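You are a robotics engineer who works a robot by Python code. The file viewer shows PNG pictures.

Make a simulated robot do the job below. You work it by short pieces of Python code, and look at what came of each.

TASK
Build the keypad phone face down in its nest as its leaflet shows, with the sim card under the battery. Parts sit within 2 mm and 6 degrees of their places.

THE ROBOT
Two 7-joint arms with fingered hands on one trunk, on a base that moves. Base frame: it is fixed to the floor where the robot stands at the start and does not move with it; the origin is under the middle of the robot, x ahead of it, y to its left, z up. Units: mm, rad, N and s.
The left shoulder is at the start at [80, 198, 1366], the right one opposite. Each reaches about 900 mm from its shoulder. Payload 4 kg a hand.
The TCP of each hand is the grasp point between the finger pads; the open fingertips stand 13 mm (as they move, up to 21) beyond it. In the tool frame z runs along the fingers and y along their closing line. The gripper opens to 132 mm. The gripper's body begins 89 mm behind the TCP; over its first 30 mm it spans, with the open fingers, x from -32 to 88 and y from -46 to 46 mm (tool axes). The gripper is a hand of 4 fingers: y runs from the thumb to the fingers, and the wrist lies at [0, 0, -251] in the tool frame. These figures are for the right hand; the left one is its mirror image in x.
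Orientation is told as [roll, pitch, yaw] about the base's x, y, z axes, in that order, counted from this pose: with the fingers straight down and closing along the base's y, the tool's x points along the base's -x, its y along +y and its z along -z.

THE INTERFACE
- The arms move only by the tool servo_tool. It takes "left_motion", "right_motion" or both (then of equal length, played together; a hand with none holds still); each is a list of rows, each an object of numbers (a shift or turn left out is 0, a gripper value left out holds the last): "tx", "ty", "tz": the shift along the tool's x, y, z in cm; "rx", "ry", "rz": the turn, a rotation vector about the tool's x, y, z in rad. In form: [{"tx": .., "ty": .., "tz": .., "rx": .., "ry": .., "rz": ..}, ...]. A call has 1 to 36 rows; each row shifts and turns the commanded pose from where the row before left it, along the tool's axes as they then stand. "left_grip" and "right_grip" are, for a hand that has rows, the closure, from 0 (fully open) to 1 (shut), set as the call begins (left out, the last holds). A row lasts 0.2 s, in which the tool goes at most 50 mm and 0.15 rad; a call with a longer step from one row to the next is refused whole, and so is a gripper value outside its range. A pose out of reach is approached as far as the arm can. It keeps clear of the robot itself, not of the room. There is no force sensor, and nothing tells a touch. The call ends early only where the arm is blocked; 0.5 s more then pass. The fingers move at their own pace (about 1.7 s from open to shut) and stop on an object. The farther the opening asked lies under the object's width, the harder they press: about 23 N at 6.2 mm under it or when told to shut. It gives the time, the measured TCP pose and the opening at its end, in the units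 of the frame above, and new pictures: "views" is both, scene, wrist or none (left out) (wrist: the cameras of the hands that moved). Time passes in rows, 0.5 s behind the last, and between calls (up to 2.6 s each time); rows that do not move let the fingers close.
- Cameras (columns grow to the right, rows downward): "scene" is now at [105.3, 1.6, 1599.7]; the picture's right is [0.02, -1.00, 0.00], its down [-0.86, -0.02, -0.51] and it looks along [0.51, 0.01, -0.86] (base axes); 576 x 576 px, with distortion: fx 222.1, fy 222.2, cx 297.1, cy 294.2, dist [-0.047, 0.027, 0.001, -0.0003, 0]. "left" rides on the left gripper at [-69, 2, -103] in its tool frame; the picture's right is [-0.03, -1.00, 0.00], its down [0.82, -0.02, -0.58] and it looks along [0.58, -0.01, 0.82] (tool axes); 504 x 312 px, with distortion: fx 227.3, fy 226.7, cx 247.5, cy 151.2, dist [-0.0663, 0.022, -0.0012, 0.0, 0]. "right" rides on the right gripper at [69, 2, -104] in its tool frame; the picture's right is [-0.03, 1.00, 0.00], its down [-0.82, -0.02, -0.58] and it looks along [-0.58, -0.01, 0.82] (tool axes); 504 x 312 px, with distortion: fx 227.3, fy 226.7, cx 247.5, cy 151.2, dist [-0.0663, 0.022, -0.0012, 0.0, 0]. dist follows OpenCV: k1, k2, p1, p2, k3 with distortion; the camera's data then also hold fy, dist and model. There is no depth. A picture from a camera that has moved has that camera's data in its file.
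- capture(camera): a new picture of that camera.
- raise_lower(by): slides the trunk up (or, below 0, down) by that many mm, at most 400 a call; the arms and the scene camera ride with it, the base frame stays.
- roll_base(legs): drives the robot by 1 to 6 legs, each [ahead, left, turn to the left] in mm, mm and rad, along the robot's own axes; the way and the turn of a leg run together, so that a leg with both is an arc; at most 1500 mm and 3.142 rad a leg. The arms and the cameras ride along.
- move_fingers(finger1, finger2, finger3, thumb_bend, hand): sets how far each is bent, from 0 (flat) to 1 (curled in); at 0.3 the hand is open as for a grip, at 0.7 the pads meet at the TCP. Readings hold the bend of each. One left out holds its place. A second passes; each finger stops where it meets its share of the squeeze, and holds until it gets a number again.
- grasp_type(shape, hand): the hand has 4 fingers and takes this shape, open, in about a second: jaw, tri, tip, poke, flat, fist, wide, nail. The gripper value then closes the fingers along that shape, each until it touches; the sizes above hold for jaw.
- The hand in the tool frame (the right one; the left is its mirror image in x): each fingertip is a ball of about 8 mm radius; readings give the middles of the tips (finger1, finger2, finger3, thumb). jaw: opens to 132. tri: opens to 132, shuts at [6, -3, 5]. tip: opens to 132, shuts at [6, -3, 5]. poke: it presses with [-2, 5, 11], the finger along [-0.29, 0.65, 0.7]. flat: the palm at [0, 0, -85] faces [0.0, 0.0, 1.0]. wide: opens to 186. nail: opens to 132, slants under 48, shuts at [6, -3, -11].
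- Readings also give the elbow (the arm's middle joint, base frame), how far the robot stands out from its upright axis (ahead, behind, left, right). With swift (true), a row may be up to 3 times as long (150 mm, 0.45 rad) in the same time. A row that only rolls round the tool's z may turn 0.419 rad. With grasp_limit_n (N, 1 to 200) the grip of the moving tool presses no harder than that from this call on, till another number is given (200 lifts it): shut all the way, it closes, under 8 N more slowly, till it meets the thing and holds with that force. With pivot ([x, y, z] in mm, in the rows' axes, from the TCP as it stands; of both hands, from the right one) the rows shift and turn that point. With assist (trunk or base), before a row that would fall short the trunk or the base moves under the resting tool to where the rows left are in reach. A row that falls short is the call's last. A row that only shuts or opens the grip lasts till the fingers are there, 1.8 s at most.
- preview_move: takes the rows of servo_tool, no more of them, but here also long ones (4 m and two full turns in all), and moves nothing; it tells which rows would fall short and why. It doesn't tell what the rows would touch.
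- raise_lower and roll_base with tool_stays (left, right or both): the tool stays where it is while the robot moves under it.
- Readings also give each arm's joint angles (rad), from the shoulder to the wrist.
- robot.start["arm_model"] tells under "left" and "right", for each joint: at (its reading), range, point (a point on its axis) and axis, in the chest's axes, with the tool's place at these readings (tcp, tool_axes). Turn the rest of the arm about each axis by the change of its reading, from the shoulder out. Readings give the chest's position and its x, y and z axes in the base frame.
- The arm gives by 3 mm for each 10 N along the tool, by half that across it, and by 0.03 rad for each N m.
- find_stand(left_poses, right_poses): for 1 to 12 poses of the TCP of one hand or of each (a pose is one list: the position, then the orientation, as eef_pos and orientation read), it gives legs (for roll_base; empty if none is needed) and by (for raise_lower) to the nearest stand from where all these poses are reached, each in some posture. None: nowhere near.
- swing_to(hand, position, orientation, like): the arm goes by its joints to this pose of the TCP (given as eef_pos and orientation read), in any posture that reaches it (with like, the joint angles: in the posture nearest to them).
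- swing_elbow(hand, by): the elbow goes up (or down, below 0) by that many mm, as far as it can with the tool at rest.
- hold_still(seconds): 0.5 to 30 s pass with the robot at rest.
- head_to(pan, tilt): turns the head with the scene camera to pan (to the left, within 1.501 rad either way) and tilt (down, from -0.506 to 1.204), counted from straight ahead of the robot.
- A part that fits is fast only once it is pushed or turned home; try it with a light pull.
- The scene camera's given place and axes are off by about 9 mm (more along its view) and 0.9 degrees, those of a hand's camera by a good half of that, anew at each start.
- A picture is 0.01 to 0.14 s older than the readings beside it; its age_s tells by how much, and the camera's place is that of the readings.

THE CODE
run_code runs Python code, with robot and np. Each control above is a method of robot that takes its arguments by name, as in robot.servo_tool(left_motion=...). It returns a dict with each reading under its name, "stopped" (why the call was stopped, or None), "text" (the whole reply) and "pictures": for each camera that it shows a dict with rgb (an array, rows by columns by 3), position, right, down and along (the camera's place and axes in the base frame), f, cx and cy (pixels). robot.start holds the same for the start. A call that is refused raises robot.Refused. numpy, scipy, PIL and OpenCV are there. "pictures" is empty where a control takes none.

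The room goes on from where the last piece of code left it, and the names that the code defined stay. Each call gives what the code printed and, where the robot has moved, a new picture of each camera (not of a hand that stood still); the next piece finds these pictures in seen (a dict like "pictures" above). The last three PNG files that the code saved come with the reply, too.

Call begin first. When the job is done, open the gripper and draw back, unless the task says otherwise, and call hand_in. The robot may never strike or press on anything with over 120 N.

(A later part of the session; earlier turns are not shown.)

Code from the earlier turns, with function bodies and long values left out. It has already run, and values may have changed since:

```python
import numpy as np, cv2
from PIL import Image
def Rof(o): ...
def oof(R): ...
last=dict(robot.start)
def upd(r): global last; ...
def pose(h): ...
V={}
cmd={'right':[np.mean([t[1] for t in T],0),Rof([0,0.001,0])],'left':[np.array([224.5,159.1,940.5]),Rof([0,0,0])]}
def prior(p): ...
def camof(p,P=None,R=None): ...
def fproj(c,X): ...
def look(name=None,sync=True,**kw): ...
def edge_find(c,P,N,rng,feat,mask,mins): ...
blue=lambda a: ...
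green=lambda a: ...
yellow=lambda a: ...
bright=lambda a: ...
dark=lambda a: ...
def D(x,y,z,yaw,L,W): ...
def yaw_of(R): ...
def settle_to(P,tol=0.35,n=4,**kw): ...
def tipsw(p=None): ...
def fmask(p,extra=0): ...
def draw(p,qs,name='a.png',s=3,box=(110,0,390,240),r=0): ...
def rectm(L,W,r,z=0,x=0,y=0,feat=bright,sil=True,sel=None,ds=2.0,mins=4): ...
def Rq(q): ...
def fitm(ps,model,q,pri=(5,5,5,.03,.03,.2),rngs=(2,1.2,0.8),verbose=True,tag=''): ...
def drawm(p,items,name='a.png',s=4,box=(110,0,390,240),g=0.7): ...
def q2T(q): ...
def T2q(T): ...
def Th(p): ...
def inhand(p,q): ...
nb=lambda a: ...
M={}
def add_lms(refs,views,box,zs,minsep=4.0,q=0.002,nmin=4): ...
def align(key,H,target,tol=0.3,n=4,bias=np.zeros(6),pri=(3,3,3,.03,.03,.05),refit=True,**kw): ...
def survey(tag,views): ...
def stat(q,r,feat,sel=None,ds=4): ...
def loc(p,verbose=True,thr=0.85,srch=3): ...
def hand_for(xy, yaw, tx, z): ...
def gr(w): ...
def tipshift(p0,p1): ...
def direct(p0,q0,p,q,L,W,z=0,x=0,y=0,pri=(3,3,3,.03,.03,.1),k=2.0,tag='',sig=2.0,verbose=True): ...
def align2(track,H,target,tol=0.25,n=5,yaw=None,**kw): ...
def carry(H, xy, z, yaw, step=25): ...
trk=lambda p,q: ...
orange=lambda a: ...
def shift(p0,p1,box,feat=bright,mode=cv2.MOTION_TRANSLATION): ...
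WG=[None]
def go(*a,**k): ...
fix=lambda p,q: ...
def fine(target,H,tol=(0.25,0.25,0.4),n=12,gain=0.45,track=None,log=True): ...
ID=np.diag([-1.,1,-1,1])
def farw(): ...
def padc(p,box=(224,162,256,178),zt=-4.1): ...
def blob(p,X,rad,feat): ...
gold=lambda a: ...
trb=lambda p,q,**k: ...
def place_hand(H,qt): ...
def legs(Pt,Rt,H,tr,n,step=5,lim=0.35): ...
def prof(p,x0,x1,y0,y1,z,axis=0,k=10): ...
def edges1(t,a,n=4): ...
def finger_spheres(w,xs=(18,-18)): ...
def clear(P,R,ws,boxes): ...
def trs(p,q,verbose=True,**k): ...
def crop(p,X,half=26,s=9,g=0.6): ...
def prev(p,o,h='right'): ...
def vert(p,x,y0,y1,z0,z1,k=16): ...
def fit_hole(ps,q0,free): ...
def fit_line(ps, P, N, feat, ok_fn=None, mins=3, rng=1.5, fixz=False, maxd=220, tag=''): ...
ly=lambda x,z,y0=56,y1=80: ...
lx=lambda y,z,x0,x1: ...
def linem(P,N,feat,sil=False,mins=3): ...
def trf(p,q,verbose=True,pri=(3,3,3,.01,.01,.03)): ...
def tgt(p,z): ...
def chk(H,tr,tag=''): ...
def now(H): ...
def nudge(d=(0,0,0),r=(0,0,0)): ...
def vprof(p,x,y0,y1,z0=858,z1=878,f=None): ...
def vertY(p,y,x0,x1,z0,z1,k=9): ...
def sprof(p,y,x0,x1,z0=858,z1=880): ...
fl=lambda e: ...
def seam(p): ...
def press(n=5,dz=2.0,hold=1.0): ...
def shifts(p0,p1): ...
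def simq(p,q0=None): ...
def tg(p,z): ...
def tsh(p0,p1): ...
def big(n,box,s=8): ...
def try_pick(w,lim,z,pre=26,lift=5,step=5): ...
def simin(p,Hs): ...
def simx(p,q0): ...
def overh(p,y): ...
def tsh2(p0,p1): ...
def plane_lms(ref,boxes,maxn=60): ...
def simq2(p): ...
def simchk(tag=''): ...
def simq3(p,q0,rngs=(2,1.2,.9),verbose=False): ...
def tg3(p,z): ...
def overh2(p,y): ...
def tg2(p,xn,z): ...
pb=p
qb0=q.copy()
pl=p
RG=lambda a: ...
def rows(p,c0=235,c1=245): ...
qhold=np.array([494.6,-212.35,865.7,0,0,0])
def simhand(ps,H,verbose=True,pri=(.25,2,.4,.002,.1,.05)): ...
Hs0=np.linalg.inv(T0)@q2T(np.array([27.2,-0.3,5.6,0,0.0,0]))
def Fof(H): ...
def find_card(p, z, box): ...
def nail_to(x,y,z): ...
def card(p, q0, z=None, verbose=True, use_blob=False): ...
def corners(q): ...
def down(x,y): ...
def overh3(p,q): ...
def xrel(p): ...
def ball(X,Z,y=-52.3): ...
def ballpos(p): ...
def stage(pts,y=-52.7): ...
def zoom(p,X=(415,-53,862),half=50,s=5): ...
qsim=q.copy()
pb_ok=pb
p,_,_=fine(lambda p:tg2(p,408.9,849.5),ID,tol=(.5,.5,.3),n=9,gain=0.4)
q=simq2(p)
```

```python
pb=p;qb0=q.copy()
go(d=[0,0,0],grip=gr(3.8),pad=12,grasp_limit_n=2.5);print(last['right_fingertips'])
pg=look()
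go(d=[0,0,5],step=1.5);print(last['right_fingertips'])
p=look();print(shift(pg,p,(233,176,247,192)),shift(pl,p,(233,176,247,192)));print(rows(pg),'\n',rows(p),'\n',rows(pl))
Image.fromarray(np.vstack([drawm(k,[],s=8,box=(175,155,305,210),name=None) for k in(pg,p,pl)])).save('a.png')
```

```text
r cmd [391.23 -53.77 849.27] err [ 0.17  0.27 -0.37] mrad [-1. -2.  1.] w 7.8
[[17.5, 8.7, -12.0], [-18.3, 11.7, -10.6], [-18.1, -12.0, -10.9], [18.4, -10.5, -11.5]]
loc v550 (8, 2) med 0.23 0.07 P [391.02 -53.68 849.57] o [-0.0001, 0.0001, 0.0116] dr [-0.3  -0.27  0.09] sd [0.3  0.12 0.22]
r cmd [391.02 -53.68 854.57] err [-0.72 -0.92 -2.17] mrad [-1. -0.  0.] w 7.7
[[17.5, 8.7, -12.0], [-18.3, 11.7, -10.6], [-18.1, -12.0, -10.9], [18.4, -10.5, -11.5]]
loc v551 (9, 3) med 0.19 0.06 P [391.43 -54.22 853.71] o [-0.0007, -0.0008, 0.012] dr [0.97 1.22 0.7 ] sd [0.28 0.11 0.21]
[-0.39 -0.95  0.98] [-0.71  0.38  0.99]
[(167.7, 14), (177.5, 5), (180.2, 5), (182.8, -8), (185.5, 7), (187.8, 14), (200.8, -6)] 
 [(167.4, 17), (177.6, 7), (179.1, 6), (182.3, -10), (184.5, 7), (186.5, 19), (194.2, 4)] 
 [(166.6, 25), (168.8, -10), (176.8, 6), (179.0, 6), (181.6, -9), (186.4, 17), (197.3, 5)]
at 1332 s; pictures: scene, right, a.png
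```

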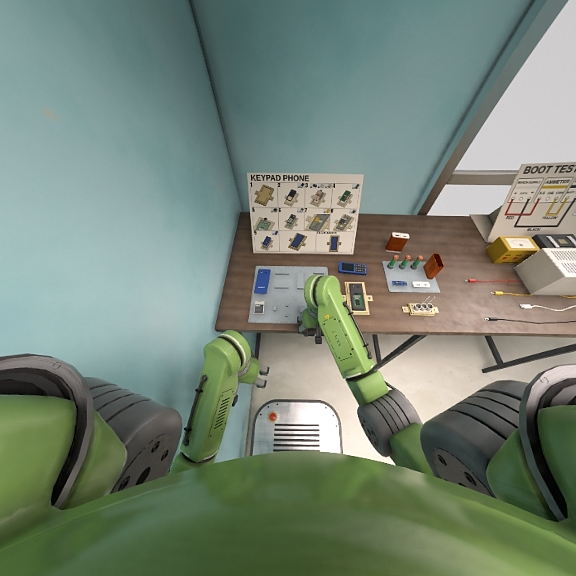

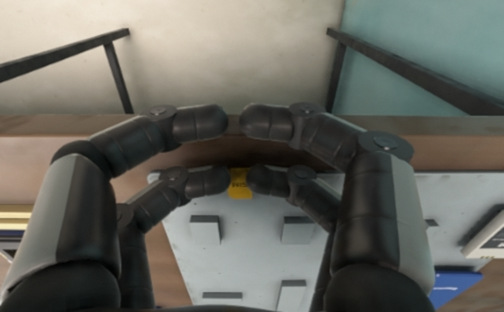

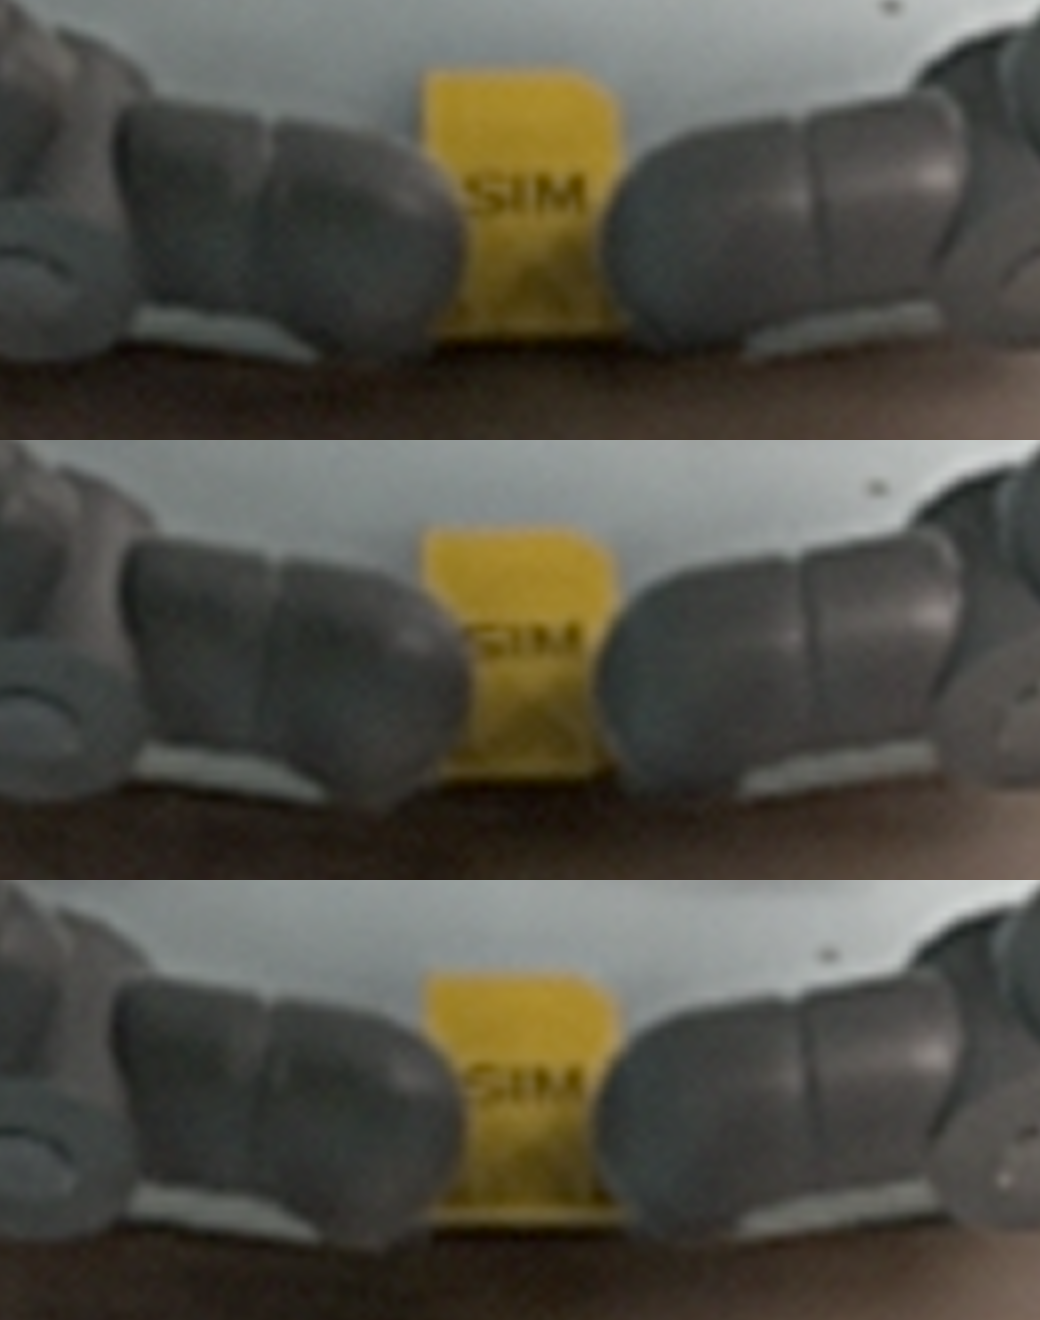

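```python
pl_old=pl;pl=p
go(d=[0,0,4],step=2,quiet=True);p,s=simchk('up')
go(d=[12,0,0],step=3,quiet=True);p,s=simchk('in')
for d in([0,-12,0],[0,12,0]): go(d=d,step=4,quiet=True);p,s=simchk(str(d))
print(last['right_fingertips'],pose('right')[0])
Hs1=simhand([p],Hs0);Hs_=simhand([V['v469']],Hs0)
Image.fromarray(np.vstack([drawm(k,[],s=8,box=(175,155,305,210),name=None) for k in(pl,p,V['v469'])])).save('a.png')
```

```text
up [-0.09 -0.05  1.  ] 7.7
in [-0.15 -0.03  0.99] 7.7
[0, -12, 0] [-0.17 -0.01  0.99] 8.0
[0, 12, 0] [-0.16  0.01  0.99] 8.0
[[17.5, 8.7, -12.0], [-18.3, 11.7, -10.6], [-18.1, -12.0, -10.9], [18.4, -10.5, -11.5]] [403.  -55.1 857.6]
in hand [27.4  -0.03  5.98  0.   -0.39  0.31] sd [0.2  0.1  0.21 0.11 0.24 0.65] n 26 med 0.02
in hand [27.1  -0.09  5.81  0.01 -0.85 -0.6 ] sd [0.2  0.1  0.22 0.11 0.22 0.63] n 32 med 0.04
at 1338 s; pictures: scene, right, a.png
```

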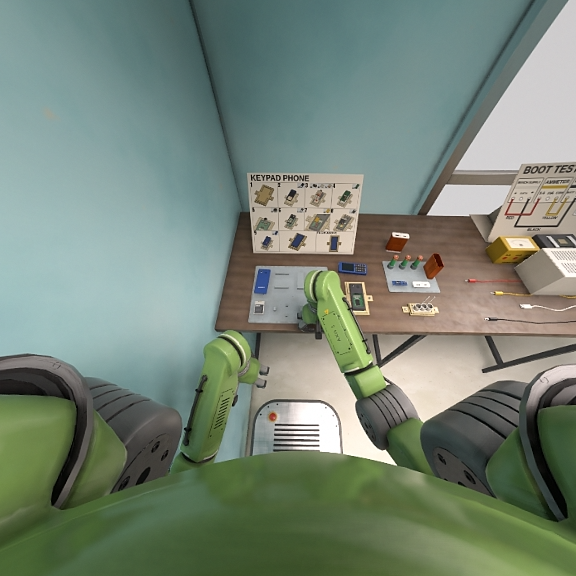

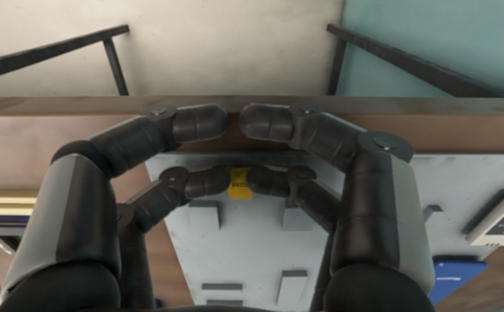

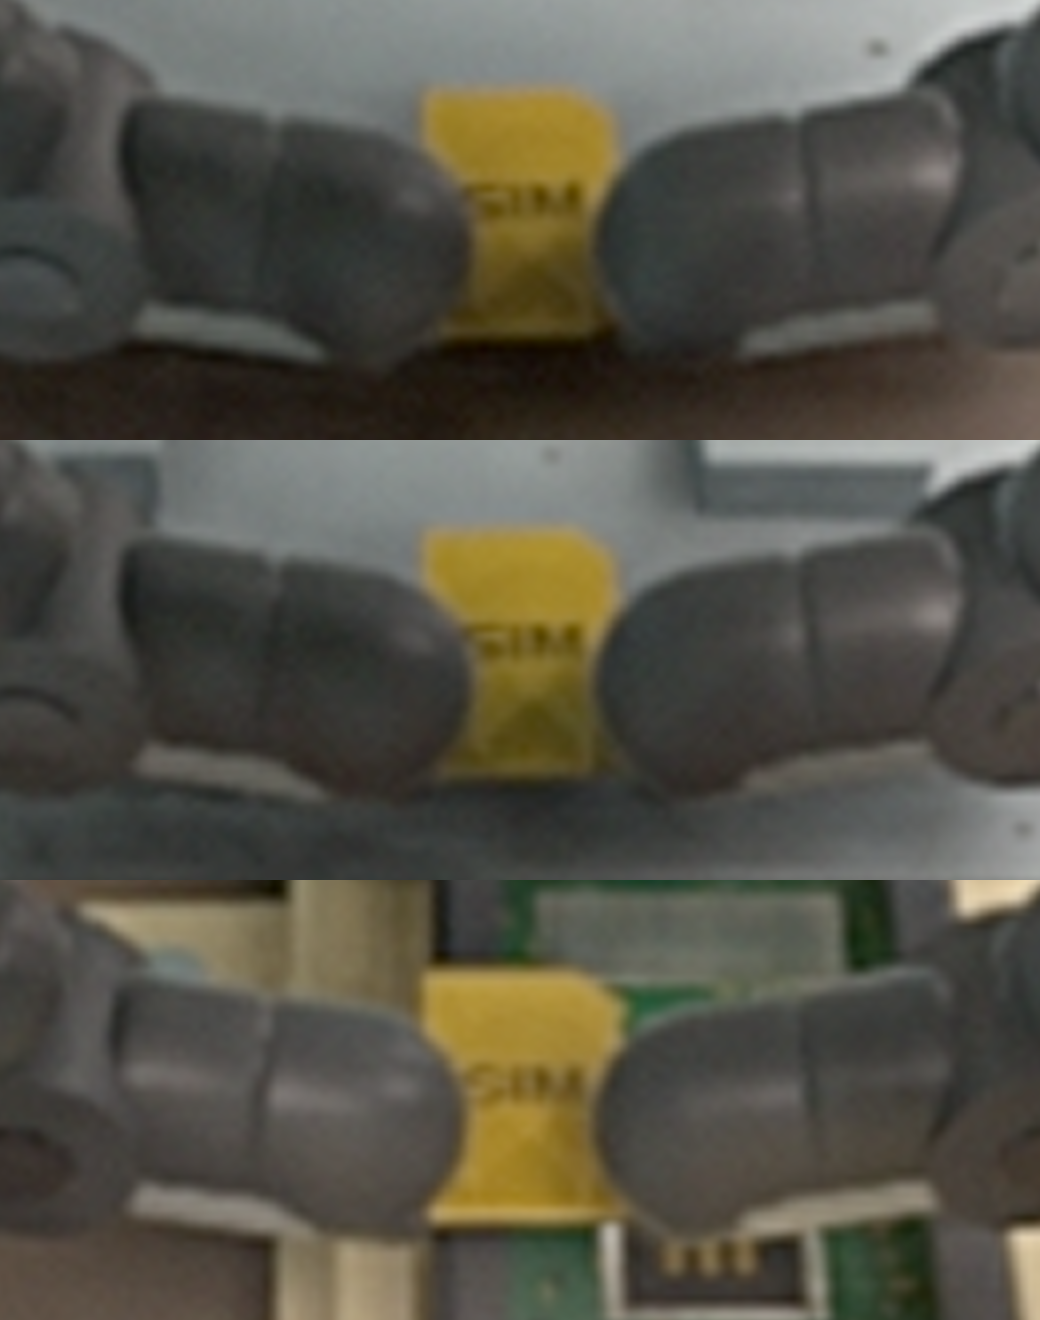

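```python
WG[0]=8.0
for i,(P,o) in enumerate([([415,-75,868],[0,0,0]),([435,-115,876],[0,0.06,0]),([450,-160,884],[0,0.16,0]),([462,-195,888],[0,0.26,0]),([467,-212.2,888],[0,0.34,0])]):
    go(P,o,step=5,rstep=0.015,quiet=True);p,s=simchk(str(i))
    if not np.hypot(s[0],s[1])<1.2: print('moved');break
p=look();Hs2=simhand([p],Hs0);q=T2q(Th(p)@Hs2);print(q[:3],np.degrees(q[3:]))
drawm(p,[(M['holder'],qhold),(M['simL'],q)],s=10,box=(185,125,295,220))
```

```text
0 [-0.15  0.    0.99] 8.0
1 [-0.17  0.01  0.99] 8.0
2 [0.34 0.97 0.87] 8.0
3 [0.8  6.22 0.75] 8.0
moved
loc v552 (10, 31) med 0.65 0.05 P [ 462.58 -194.51  887.22] o [0.0044, 0.2566, 0.003] dr [ 0.33  0.02 -0.31] sd [0.12 0.09 0.16]
in hand [27.35  0.03  6.01  0.01 -0.4  -0.37] sd [0.2  0.11 0.22 0.11 0.22 0.63] n 29 med 0.03
[ 490.56 -194.42  886.09] [ 0.17 14.3  -0.21]
at 1348 s; pictures: scene, right, a.png
```

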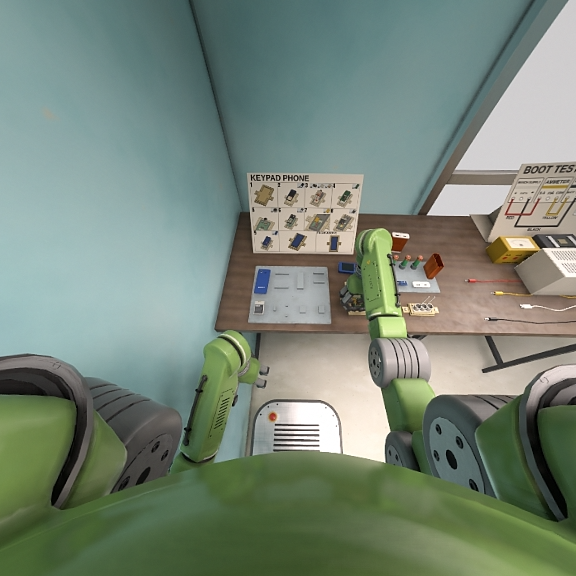

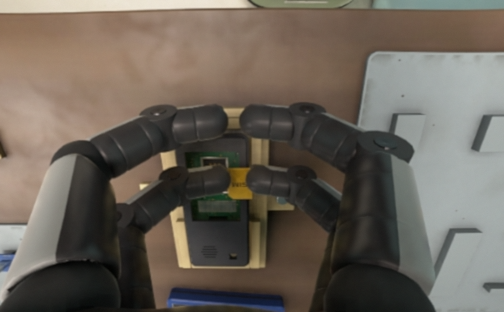

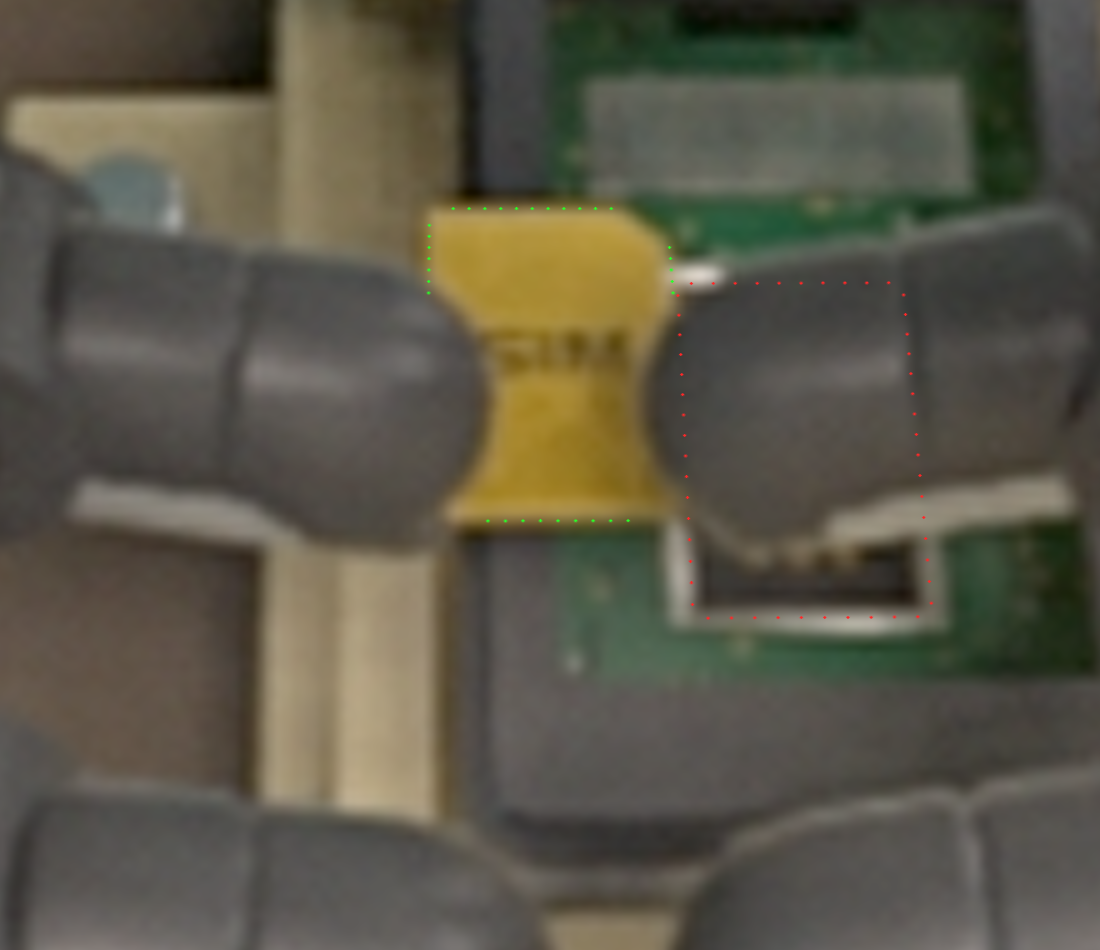

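```python
Hs=simhand([p,V['t']] if False else [p],Hs0);HF=Fof(Hs);print(HF[:3,3])
R2=Rof([0.0,0.46,0.003])
go([467,-212.2,888],[0,0.36,0.003],step=4,rstep=0.015,quiet=True)
F2=np.array([505.5,-212.35,872.5]);go(F2-R2@HF[:3,3],R2,step=2,rstep=0.015,quiet=True)
p=look();Hs2=simhand([p],Hs0);q=T2q(Th(p)@Fof(Hs2));print(q[:3],np.degrees(q[3:]),last['right_joint angles'])
drawm(p,[(M['holder'],qhold),(M['simL'],T2q(Th(p)@Hs2))],s=10,box=(185,125,295,220))
```

```text
in hand [27.35  0.03  6.01  0.01 -0.4  -0.37] sd [0.2  0.11 0.22 0.11 0.22 0.63] n 29 med 0.03
[-39.85  -0.05  -5.33]
loc v553 (12, 22) med 0.50 0.05 P [ 467.58 -212.51  885.69] o [-0.007, 0.4603, 0.0005] dr [ 0.27 -0.54  0.46] sd [0.1  0.08 0.19]
in hand [27.33 -0.48  6.2  -0.01 -0.57  2.  ] sd [0.2  0.1  0.21 0.11 0.23 0.65] n 32 med 0.08
[ 505.74 -212.5   872.98] [ 0.58 25.8   2.26] [0.026, 0.129, 1.258, 0.175, 1.951, 2.724, 0.368]
at 1353 s; pictures: scene, right, a.png
```

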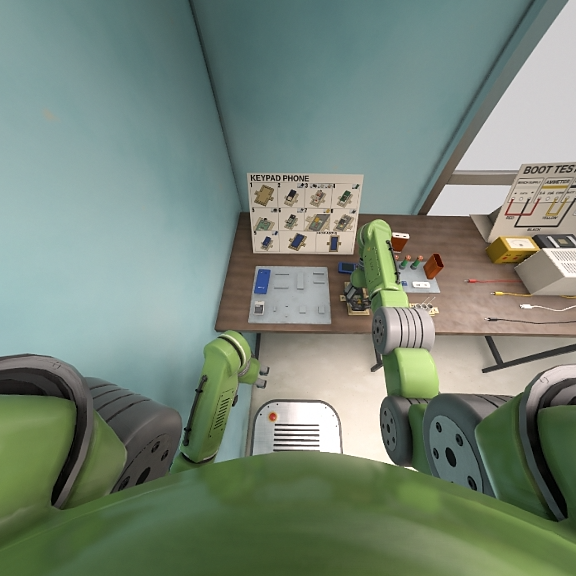

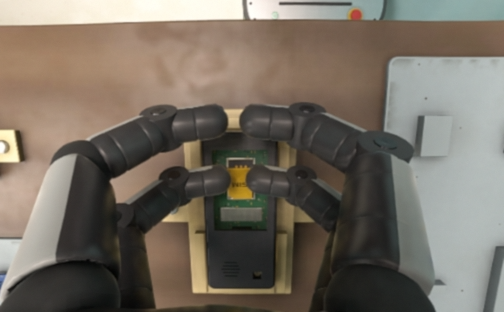

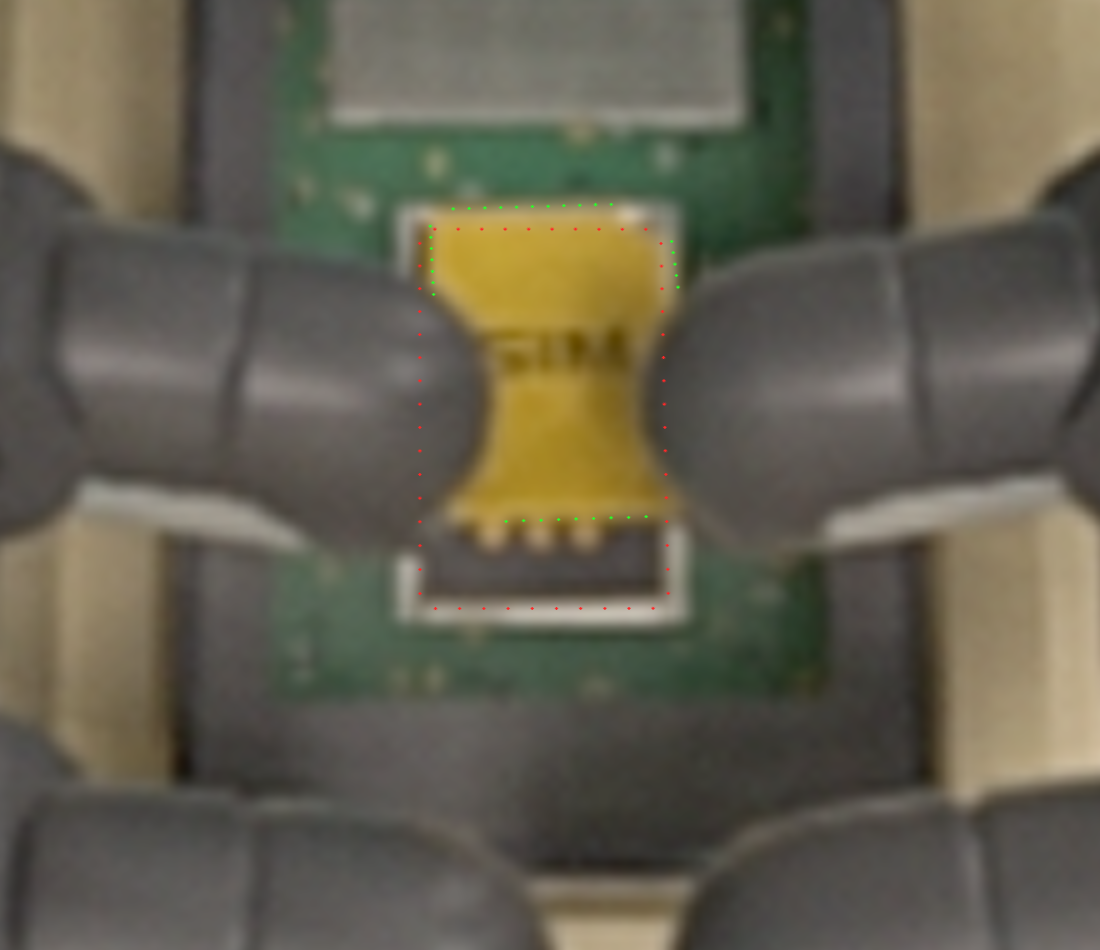

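```python
def holder_edges(p,z=865.7):
    t,g=prof(p,477,486,-218,-206.5,z);print(' near',fl(edges1(t,RG(g),2)))
    for y0,y1 in((-219.3,-217.5),):
        t,g=prof(p,503,512,y0,y1,z);print(' far',fl(edges1(t,RG(g),3)))
    c=camof(p);ys=np.arange(-225,-199.9,0.1)
    for x0,x1 in((482.5,485),(504,507)):
        X,Y=np.meshgrid(np.linspace(x0,x1,6),ys,indexing='ij');uv=fproj(c,np.stack([X,Y,np.full_like(X,z)],-1)).astype(np.float32)
        g=cv2.remap(RG(p['rgb'].astype(np.float32)),uv[...,0],uv[...,1],cv2.INTER_CUBIC).mean(0);print(' sides',x0,fl(edges1(ys,g,4)))
holder_edges(p);print(camof(p)['position'])
for k in('si0','si1'): print(k);holder_edges(V[k]);print(camof(V[k])['position'])
```

```text
near [(481.9, 73), (480.7, -79)]
 far [(509.2, 63), (508.1, -26), (503.6, -9)]
 sides 482.5 [(-221.5, 45), (-220.3, -50), (-204.2, 49), (-202.8, -54)]
 sides 504 [(-221.4, 60), (-205.0, -62), (-203.7, 22), (-202.8, -36)]
[ 452.99 -205.77 1009.95]
si0
 near [(482.2, 96), (481.0, -79)]
 far [(509.4, 45), (507.7, -37), (506.8, -31)]
 sides 482.5 [(-221.5, 37), (-220.2, -55), (-204.4, 47), (-202.7, -24)]
 sides 504 [(-221.5, 42), (-220.0, -35), (-219.2, -29), (-204.3, 37)]
[ 422.8  -207.74 1002.72]
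si1
 near [(482.4, 78), (481.1, -68)]
 far [(509.8, 33), (507.4, -30), (506.9, -30)]
 sides 482.5 [(-221.5, 72), (-220.2, -85), (-204.2, 97), (-202.8, -75)]
 sides 504 [(-221.4, 33), (-220.0, -42), (-204.2, 82), (-203.0, -60)]
[ 463.27 -207.93  998.9 ]
at 1353 s; pictures: none, as the robot has not moved
```

```python
qhold=np.array([495.05,-212.2,865.7,0,0,0]);M['holder']=[rectm(26.1,16.2,1,ds=1.5)]
nudge([0,0,0],[0.006,0,0.003])
p,q,_=fine([506.6,-212.2,868.8],HF,tol=(.6,.4,.6),n=3);print(np.round(oof(p['est'][1]),4))
p,q,_=fine([506.9,-212.2,866.8],HF,tol=(.4,.3,.4),n=6);print(rows(p),np.round(oof(p['est'][1]),4))
holder_edges(p);print(last['right_fingertips'])
drawm(p,[(M['holder'],qhold)],s=12,box=(200,145,280,220))
```

```text
0 err [ 1.04  0.1  -4.43]  8.0
1 err [ 0.99  0.14 -0.43] cmd [ 0.47  0.   -3.77] got [ 0.06 -0.04 -4.  ] 8.0
2 err [0.14 0.22 0.22] cmd [ 0.44  0.   -0.19] got [ 0.84 -0.07 -0.64] 8.0
part [ 506.46 -212.42  868.58] [ 0.05 26.1  -0.1 ] hand [ 468.41 -212.55  881.59] nlm (12, 20)
[0.   0.46 0.01]
0 err [ 0.44  0.22 -1.78]  8.0
1 err [ 0.4   0.25 -0.89] cmd [ 0.2   0.1  -1.52] got [ 0.04 -0.03 -0.9 ] 8.0
2 err [ 0.47  0.26 -0.54] cmd [ 0.18  0.11 -0.4 ] got [-0.07 -0.01 -0.34] 8.0
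3 err [ 0.44  0.3  -0.19] cmd [ 0.21  0.12 -0.24] got [ 0.02 -0.04 -0.35] 8.0
4 err [ 0.44  0.29 -0.2 ] cmd [0.2  0.13 0.  ] got [0.   0.01 0.  ] 8.0
5 err [-0.51 -0.63  0.13] cmd [0.2  0.13 0.  ] got [ 0.95  0.92 -0.33] 8.0
part [ 507.41 -211.57  866.67] [ 0.04 26.09 -0.1 ] hand [ 469.36 -211.7   879.67] nlm (12, 20)
[(158.3, -41), (164.5, 22), (167.5, 16), (182.2, -17), (186.5, 25), (198.3, 36), (199.8, -61)] [0.   0.46 0.01]
 near [(482.2, 61), (480.7, -67)]
 far [(509.2, 39), (508.2, -30), (506.8, 16)]
 sides 482.5 [(-221.6, 52), (-220.4, -48), (-204.2, 82), (-203.1, -60)]
 sides 504 [(-221.5, 49), (-220.6, -21), (-219.2, 33), (-203.6, -43)]
[[17.5, 8.7, -12.0], [-18.3, 11.7, -10.6], [-18.1, -12.0, -10.9], [18.4, -10.5, -11.5]]
at 1360 s; pictures: scene, right, a.png
```

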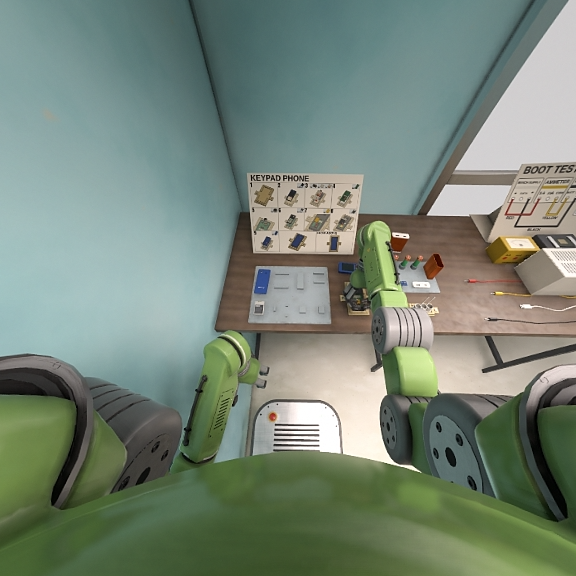

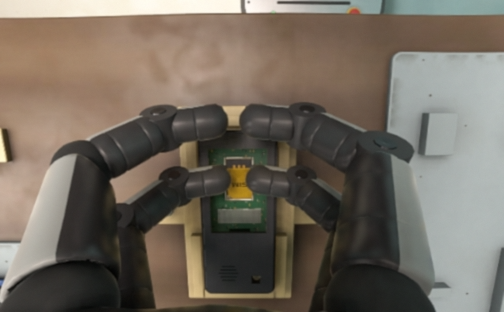

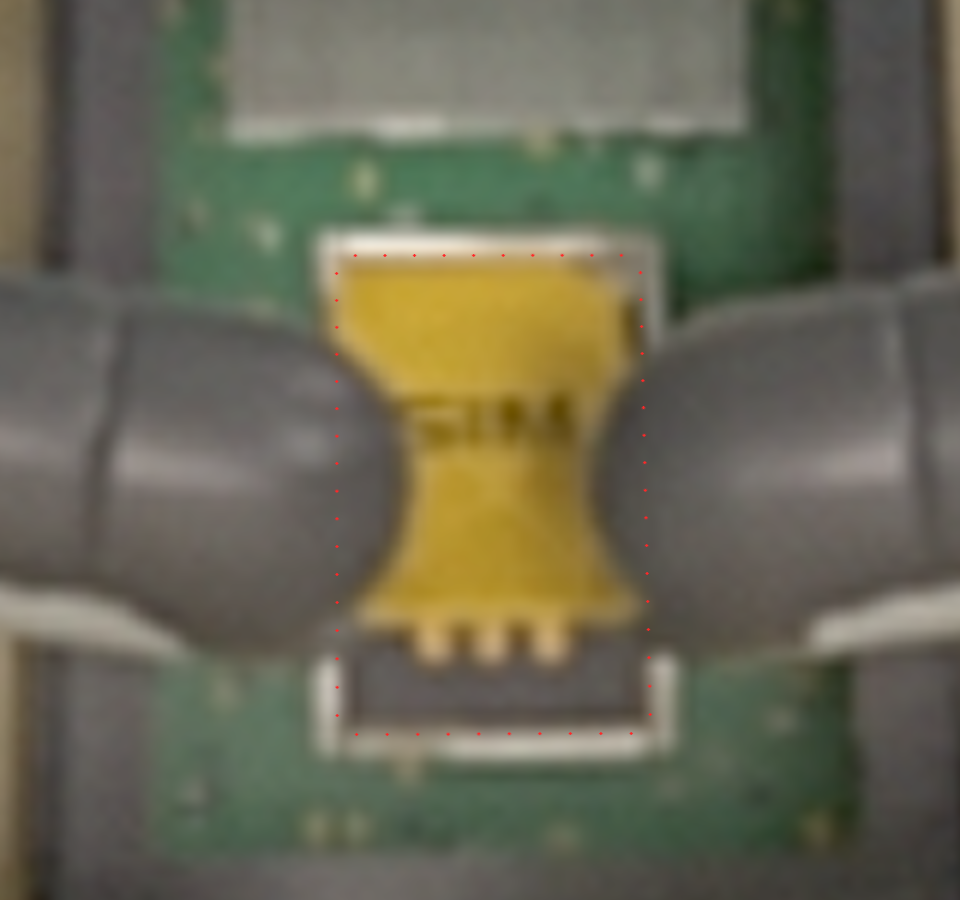

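```python
p,q,_=fine([507.1,-212.25,866.2],HF,tol=(.4,.28,.5),n=10,gain=0.4);print(rows(p),np.round(oof(p['est'][1]),4))
drawm(p,[(M['holder'],qhold)],s=12,box=(200,145,280,220))
```

```text
0 err [-0.31 -0.69 -0.46]  8.0
1 err [-0.31 -0.7  -0.48] cmd [-0.12 -0.28 -0.18] got [0.   0.02 0.02] 8.0
2 err [-0.4   0.36  0.34] cmd [-0.12 -0.28 -0.19] got [ 0.09 -1.06 -0.82] 8.0
3 err [-0.41  0.38  0.37] cmd [-0.16  0.14  0.14] got [ 0.   -0.03 -0.03] 8.0
4 err [-0.26  0.42  0.13] cmd [-0.16  0.15  0.15] got [-0.15 -0.04  0.24] 8.0
5 err [ 0.3  -0.08 -0.75] cmd [-0.1   0.17  0.  ] got [-0.55  0.51  0.88] 8.0
6 err [ 0.42 -0.08 -0.3 ] cmd [ 0.12  0.   -0.3 ] got [-0.13 -0.   -0.45] 8.0
7 err [ 0.43 -0.06 -0.26] cmd [0.17 0.   0.  ] got [-0.   -0.02 -0.03] 8.0
8 err [-0.5  -0.03 -0.52] cmd [0.17 0.   0.  ] got [ 0.93 -0.03  0.25] 8.0
9 err [-0.48  0.03  0.26] cmd [-0.2   0.   -0.21] got [-0.02 -0.06 -0.78] 8.0
part [ 507.58 -212.28  865.94] [ 0.08 26.06 -0.07] hand [ 469.53 -212.43  878.92] nlm (12, 19)
[(158.3, -34), (164.5, 22), (167.6, 14), (182.2, -16), (186.5, 23), (198.3, 40), (200.3, -57)] [0.   0.46 0.01]
at 1368 s; pictures: scene, a.png
```

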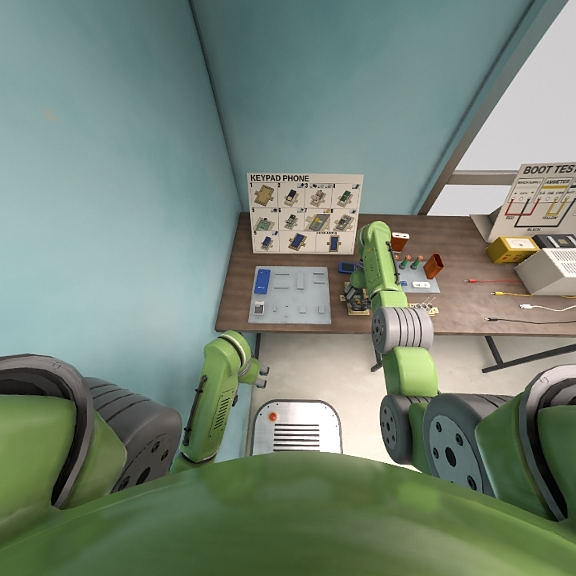

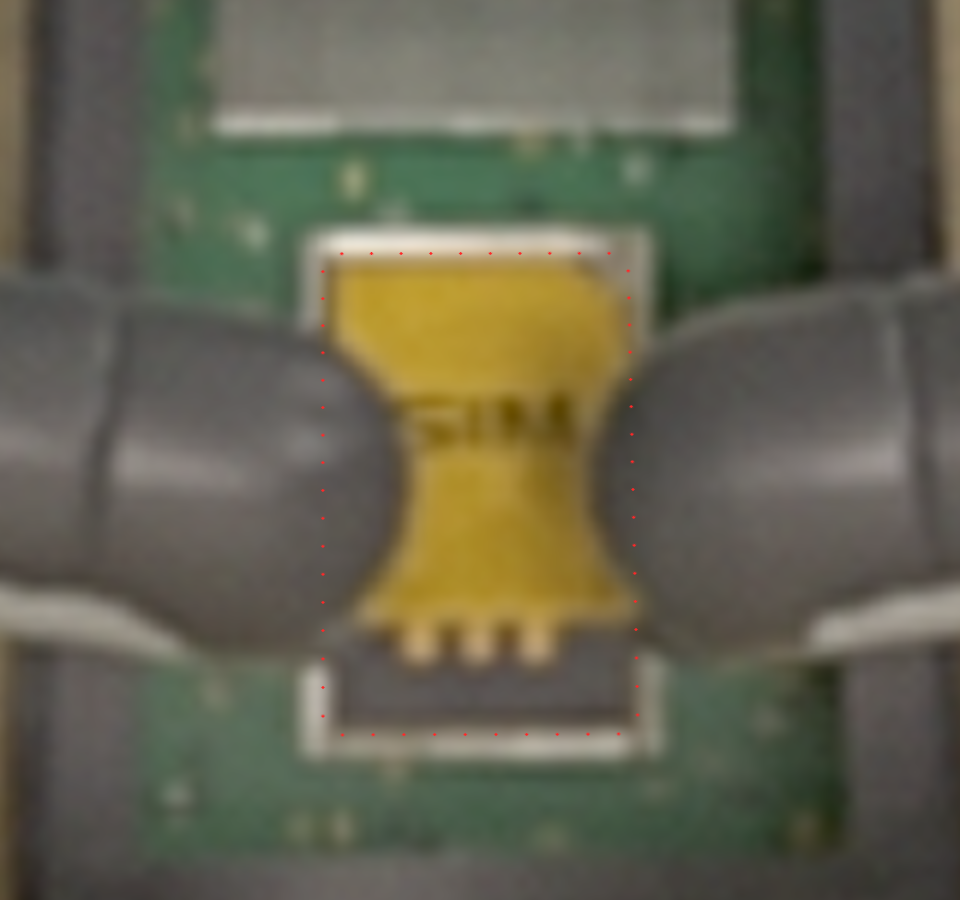

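```python
for i in range(6):
    nudge([0,0,-0.25]);p,q=now(HF);print(i,q[:3],rows(p)[-2:],last['right_width'])
    if q[2]<865.45: break
print(last['right_fingertips'],np.round(oof(p['est'][1]),4))
drawm(p,[(M['holder'],qhold)],s=12,box=(200,145,280,220))
```

```text
0 [ 507.58 -212.28  865.96] [(198.3, 50), (200.2, -67)] 8.0
1 [ 507.56 -212.3   865.43] [(199.3, 48), (200.8, -64)] 8.0
[[17.5, 8.7, -12.0], [-18.3, 11.7, -10.6], [-18.1, -12.0, -10.9], [18.4, -10.5, -11.5]] [0.   0.46 0.01]
at 1370 s; pictures: scene, a.png
```

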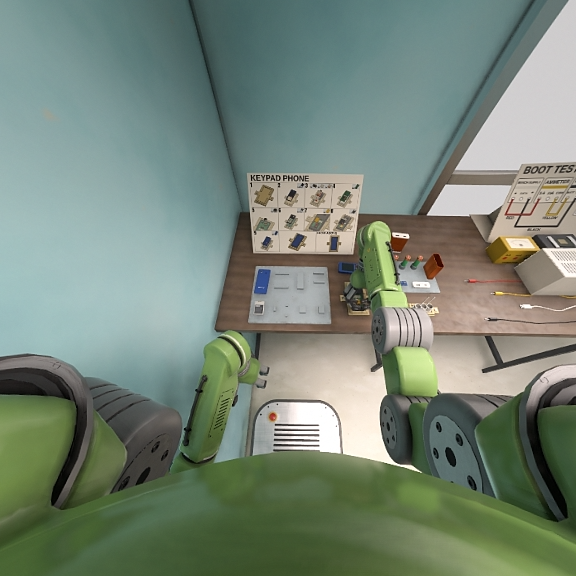

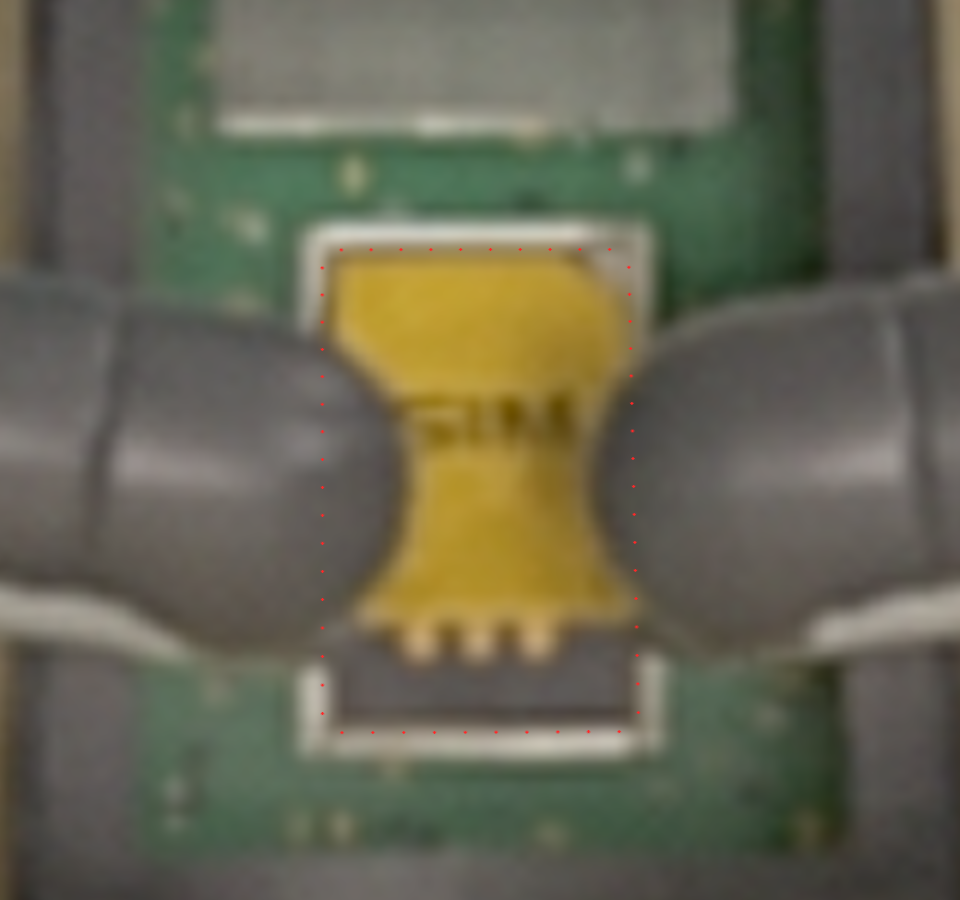

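```python
WG[0]=None;pa=p
go(d=[0,0,0],grip=gr(13),pad=6);print(last['right_fingertips'])
p=look()
drawm(p,[(M['holder'],qhold)],s=12,box=(200,145,280,220))
```

```text
r cmd [ 469.5  -212.45  878.41] err [-0.8  -0.55 -0.41] mrad [-1.  0.  2.] w 13.9
[[17.9, 14.8, -11.7], [-17.8, 15.6, -11.1], [-18.1, -13.0, -10.9], [18.0, -15.0, -10.6]]
loc v575 (12, 37) med 0.66 0.09 P [ 469.61 -212.67  878.26] o [0.0045, 0.462, 0.006] dr [-0.01 -0.63 -0.44] sd [0.07 0.08 0.15]
at 1373 s; pictures: scene, right, a.png
```

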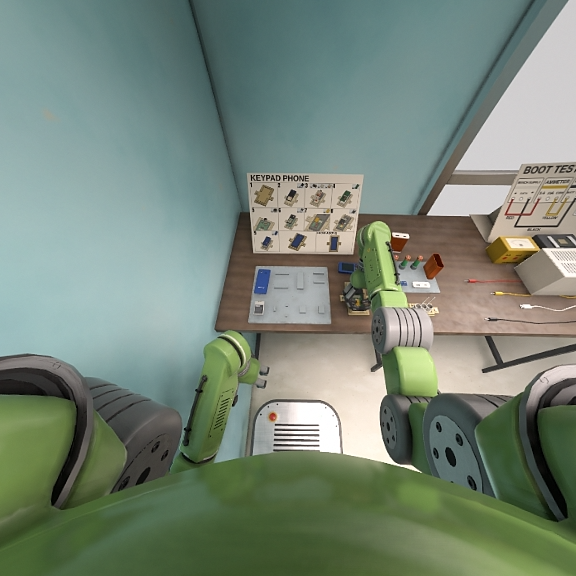

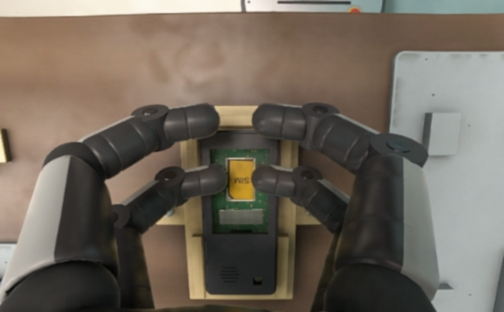

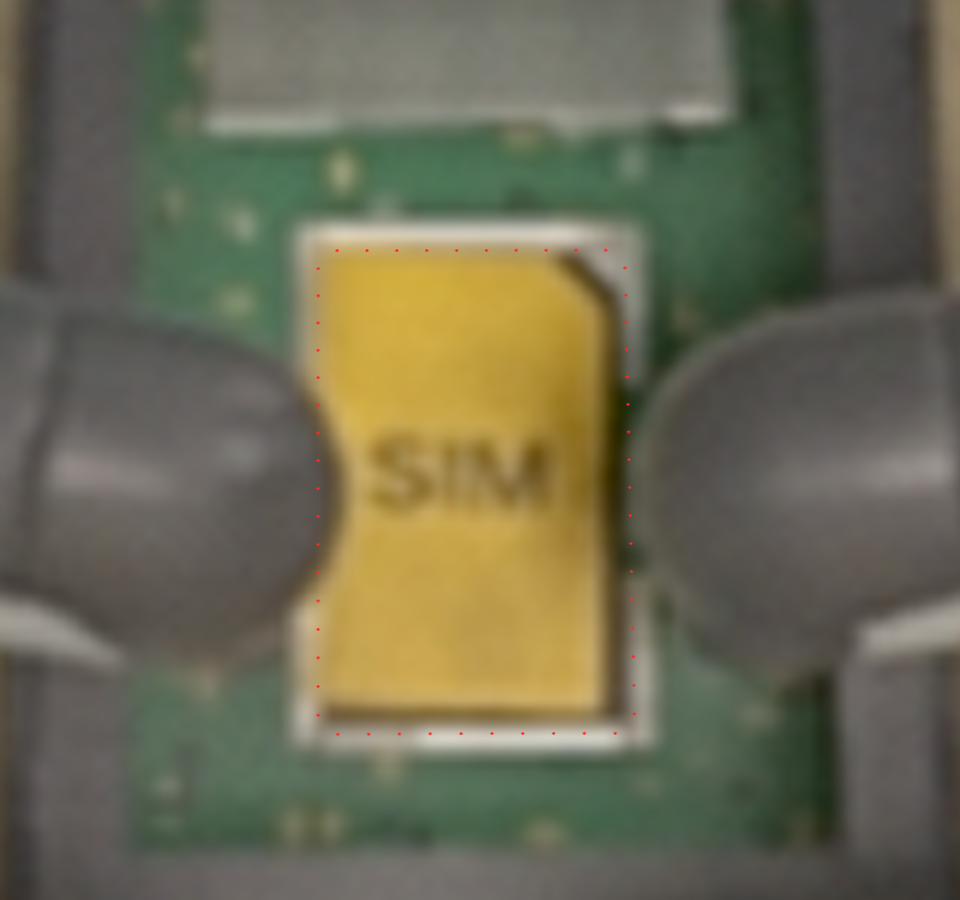

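```python
go(d=[0,0,5],step=1.5,quiet=True);p=look();a=crop(p,[495,-212.2,865.5],26,9,0.7)
go(d=[0,0,10],step=3,quiet=True,grip=gr(30));p=look();b=crop(p,[495,-212.2,865.5],26,9,0.7)
Image.fromarray(np.hstack([a,b])).save('a.png')
```

```text
loc v576 (12, 39) med 1.16 0.08 P [ 469.39 -212.06  882.74] o [0.0036, 0.4622, 0.0061] dr [-0.22  0.32  0.19] sd [0.09 0.08 0.17]
loc v577 (6, 65) med 0.54 0.13 P [ 469.28 -212.19  893.47] o [0.0035, 0.4626, 0.004] dr [ 0.19 -0.04  0.06] sd [0.07 0.08 0.17]
at 1376 s; pictures: scene, right, a.png
```

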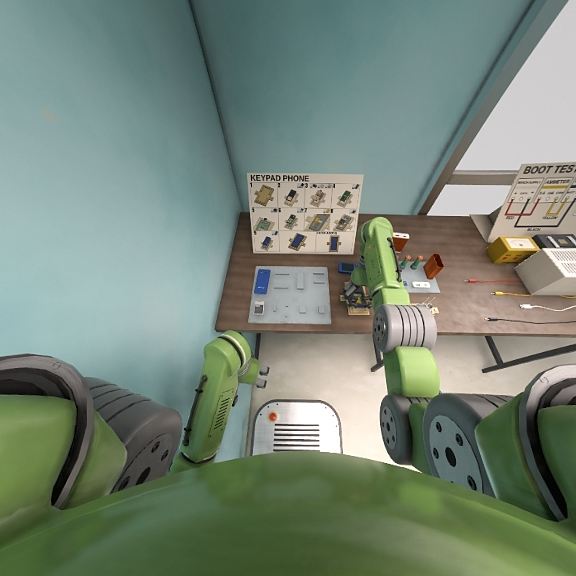

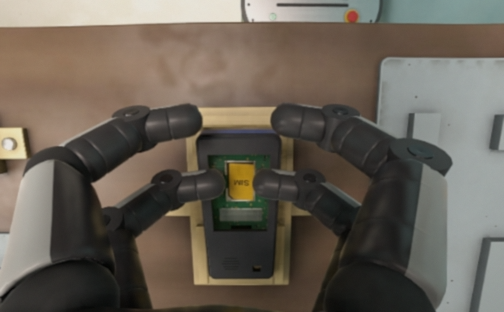

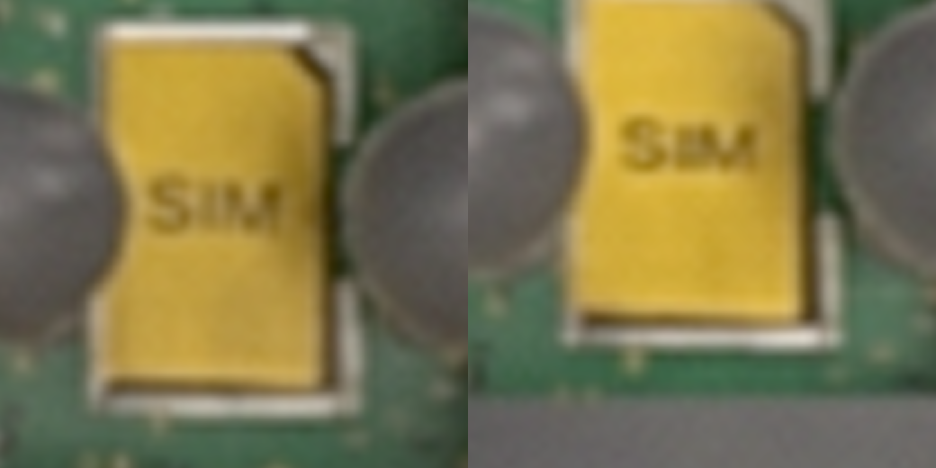

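```python
print(last['right_fingertips'],last['right_width'],last['right_bend'],pose('right')[0])
for k in('v575','v576','v577'): print(k,V[k]['tips'].tolist(),V[k]['tp'])
ims=[drawm(V[k],[],s=4,box=(160,90,320,310),name=None) for k in('v575','v577')]
Image.fromarray(np.hstack(ims)).save('a.png')
ims=[drawm(V[k],[],s=8,box=(170,150,310,215),name=None) for k in('v575','v577')]
Image.fromarray(np.vstack(ims)).save('b.png')
```

```text
[[18.7, 23.5, -11.5], [-17.5, 14.7, -14.3], [-18.7, -15.4, -15.4], [18.1, -24.0, -11.0]] 26.0 [0.65, 0.72, 0.72, 0.49] [ 468.1 -211.8  893.5]
v575 [[17.9, 14.8, -11.7], [-17.8, 15.6, -11.1], [-18.1, -13.0, -10.9], [18.0, -15.0, -10.6]] [ 468.7 -213.   878. ]
v576 [[17.9, 14.8, -11.7], [-17.6, 13.8, -10.8], [-18.3, -14.9, -10.9], [18.0, -15.0, -10.6]] [ 469.3 -212.3  882. ]
v577 [[18.7, 23.5, -11.5], [-17.5, 14.7, -14.3], [-18.7, -15.4, -15.4], [18.1, -24.0, -11.0]] [ 468.1 -211.8  893.5]
at 1376 s; pictures: a.png, b.png
```

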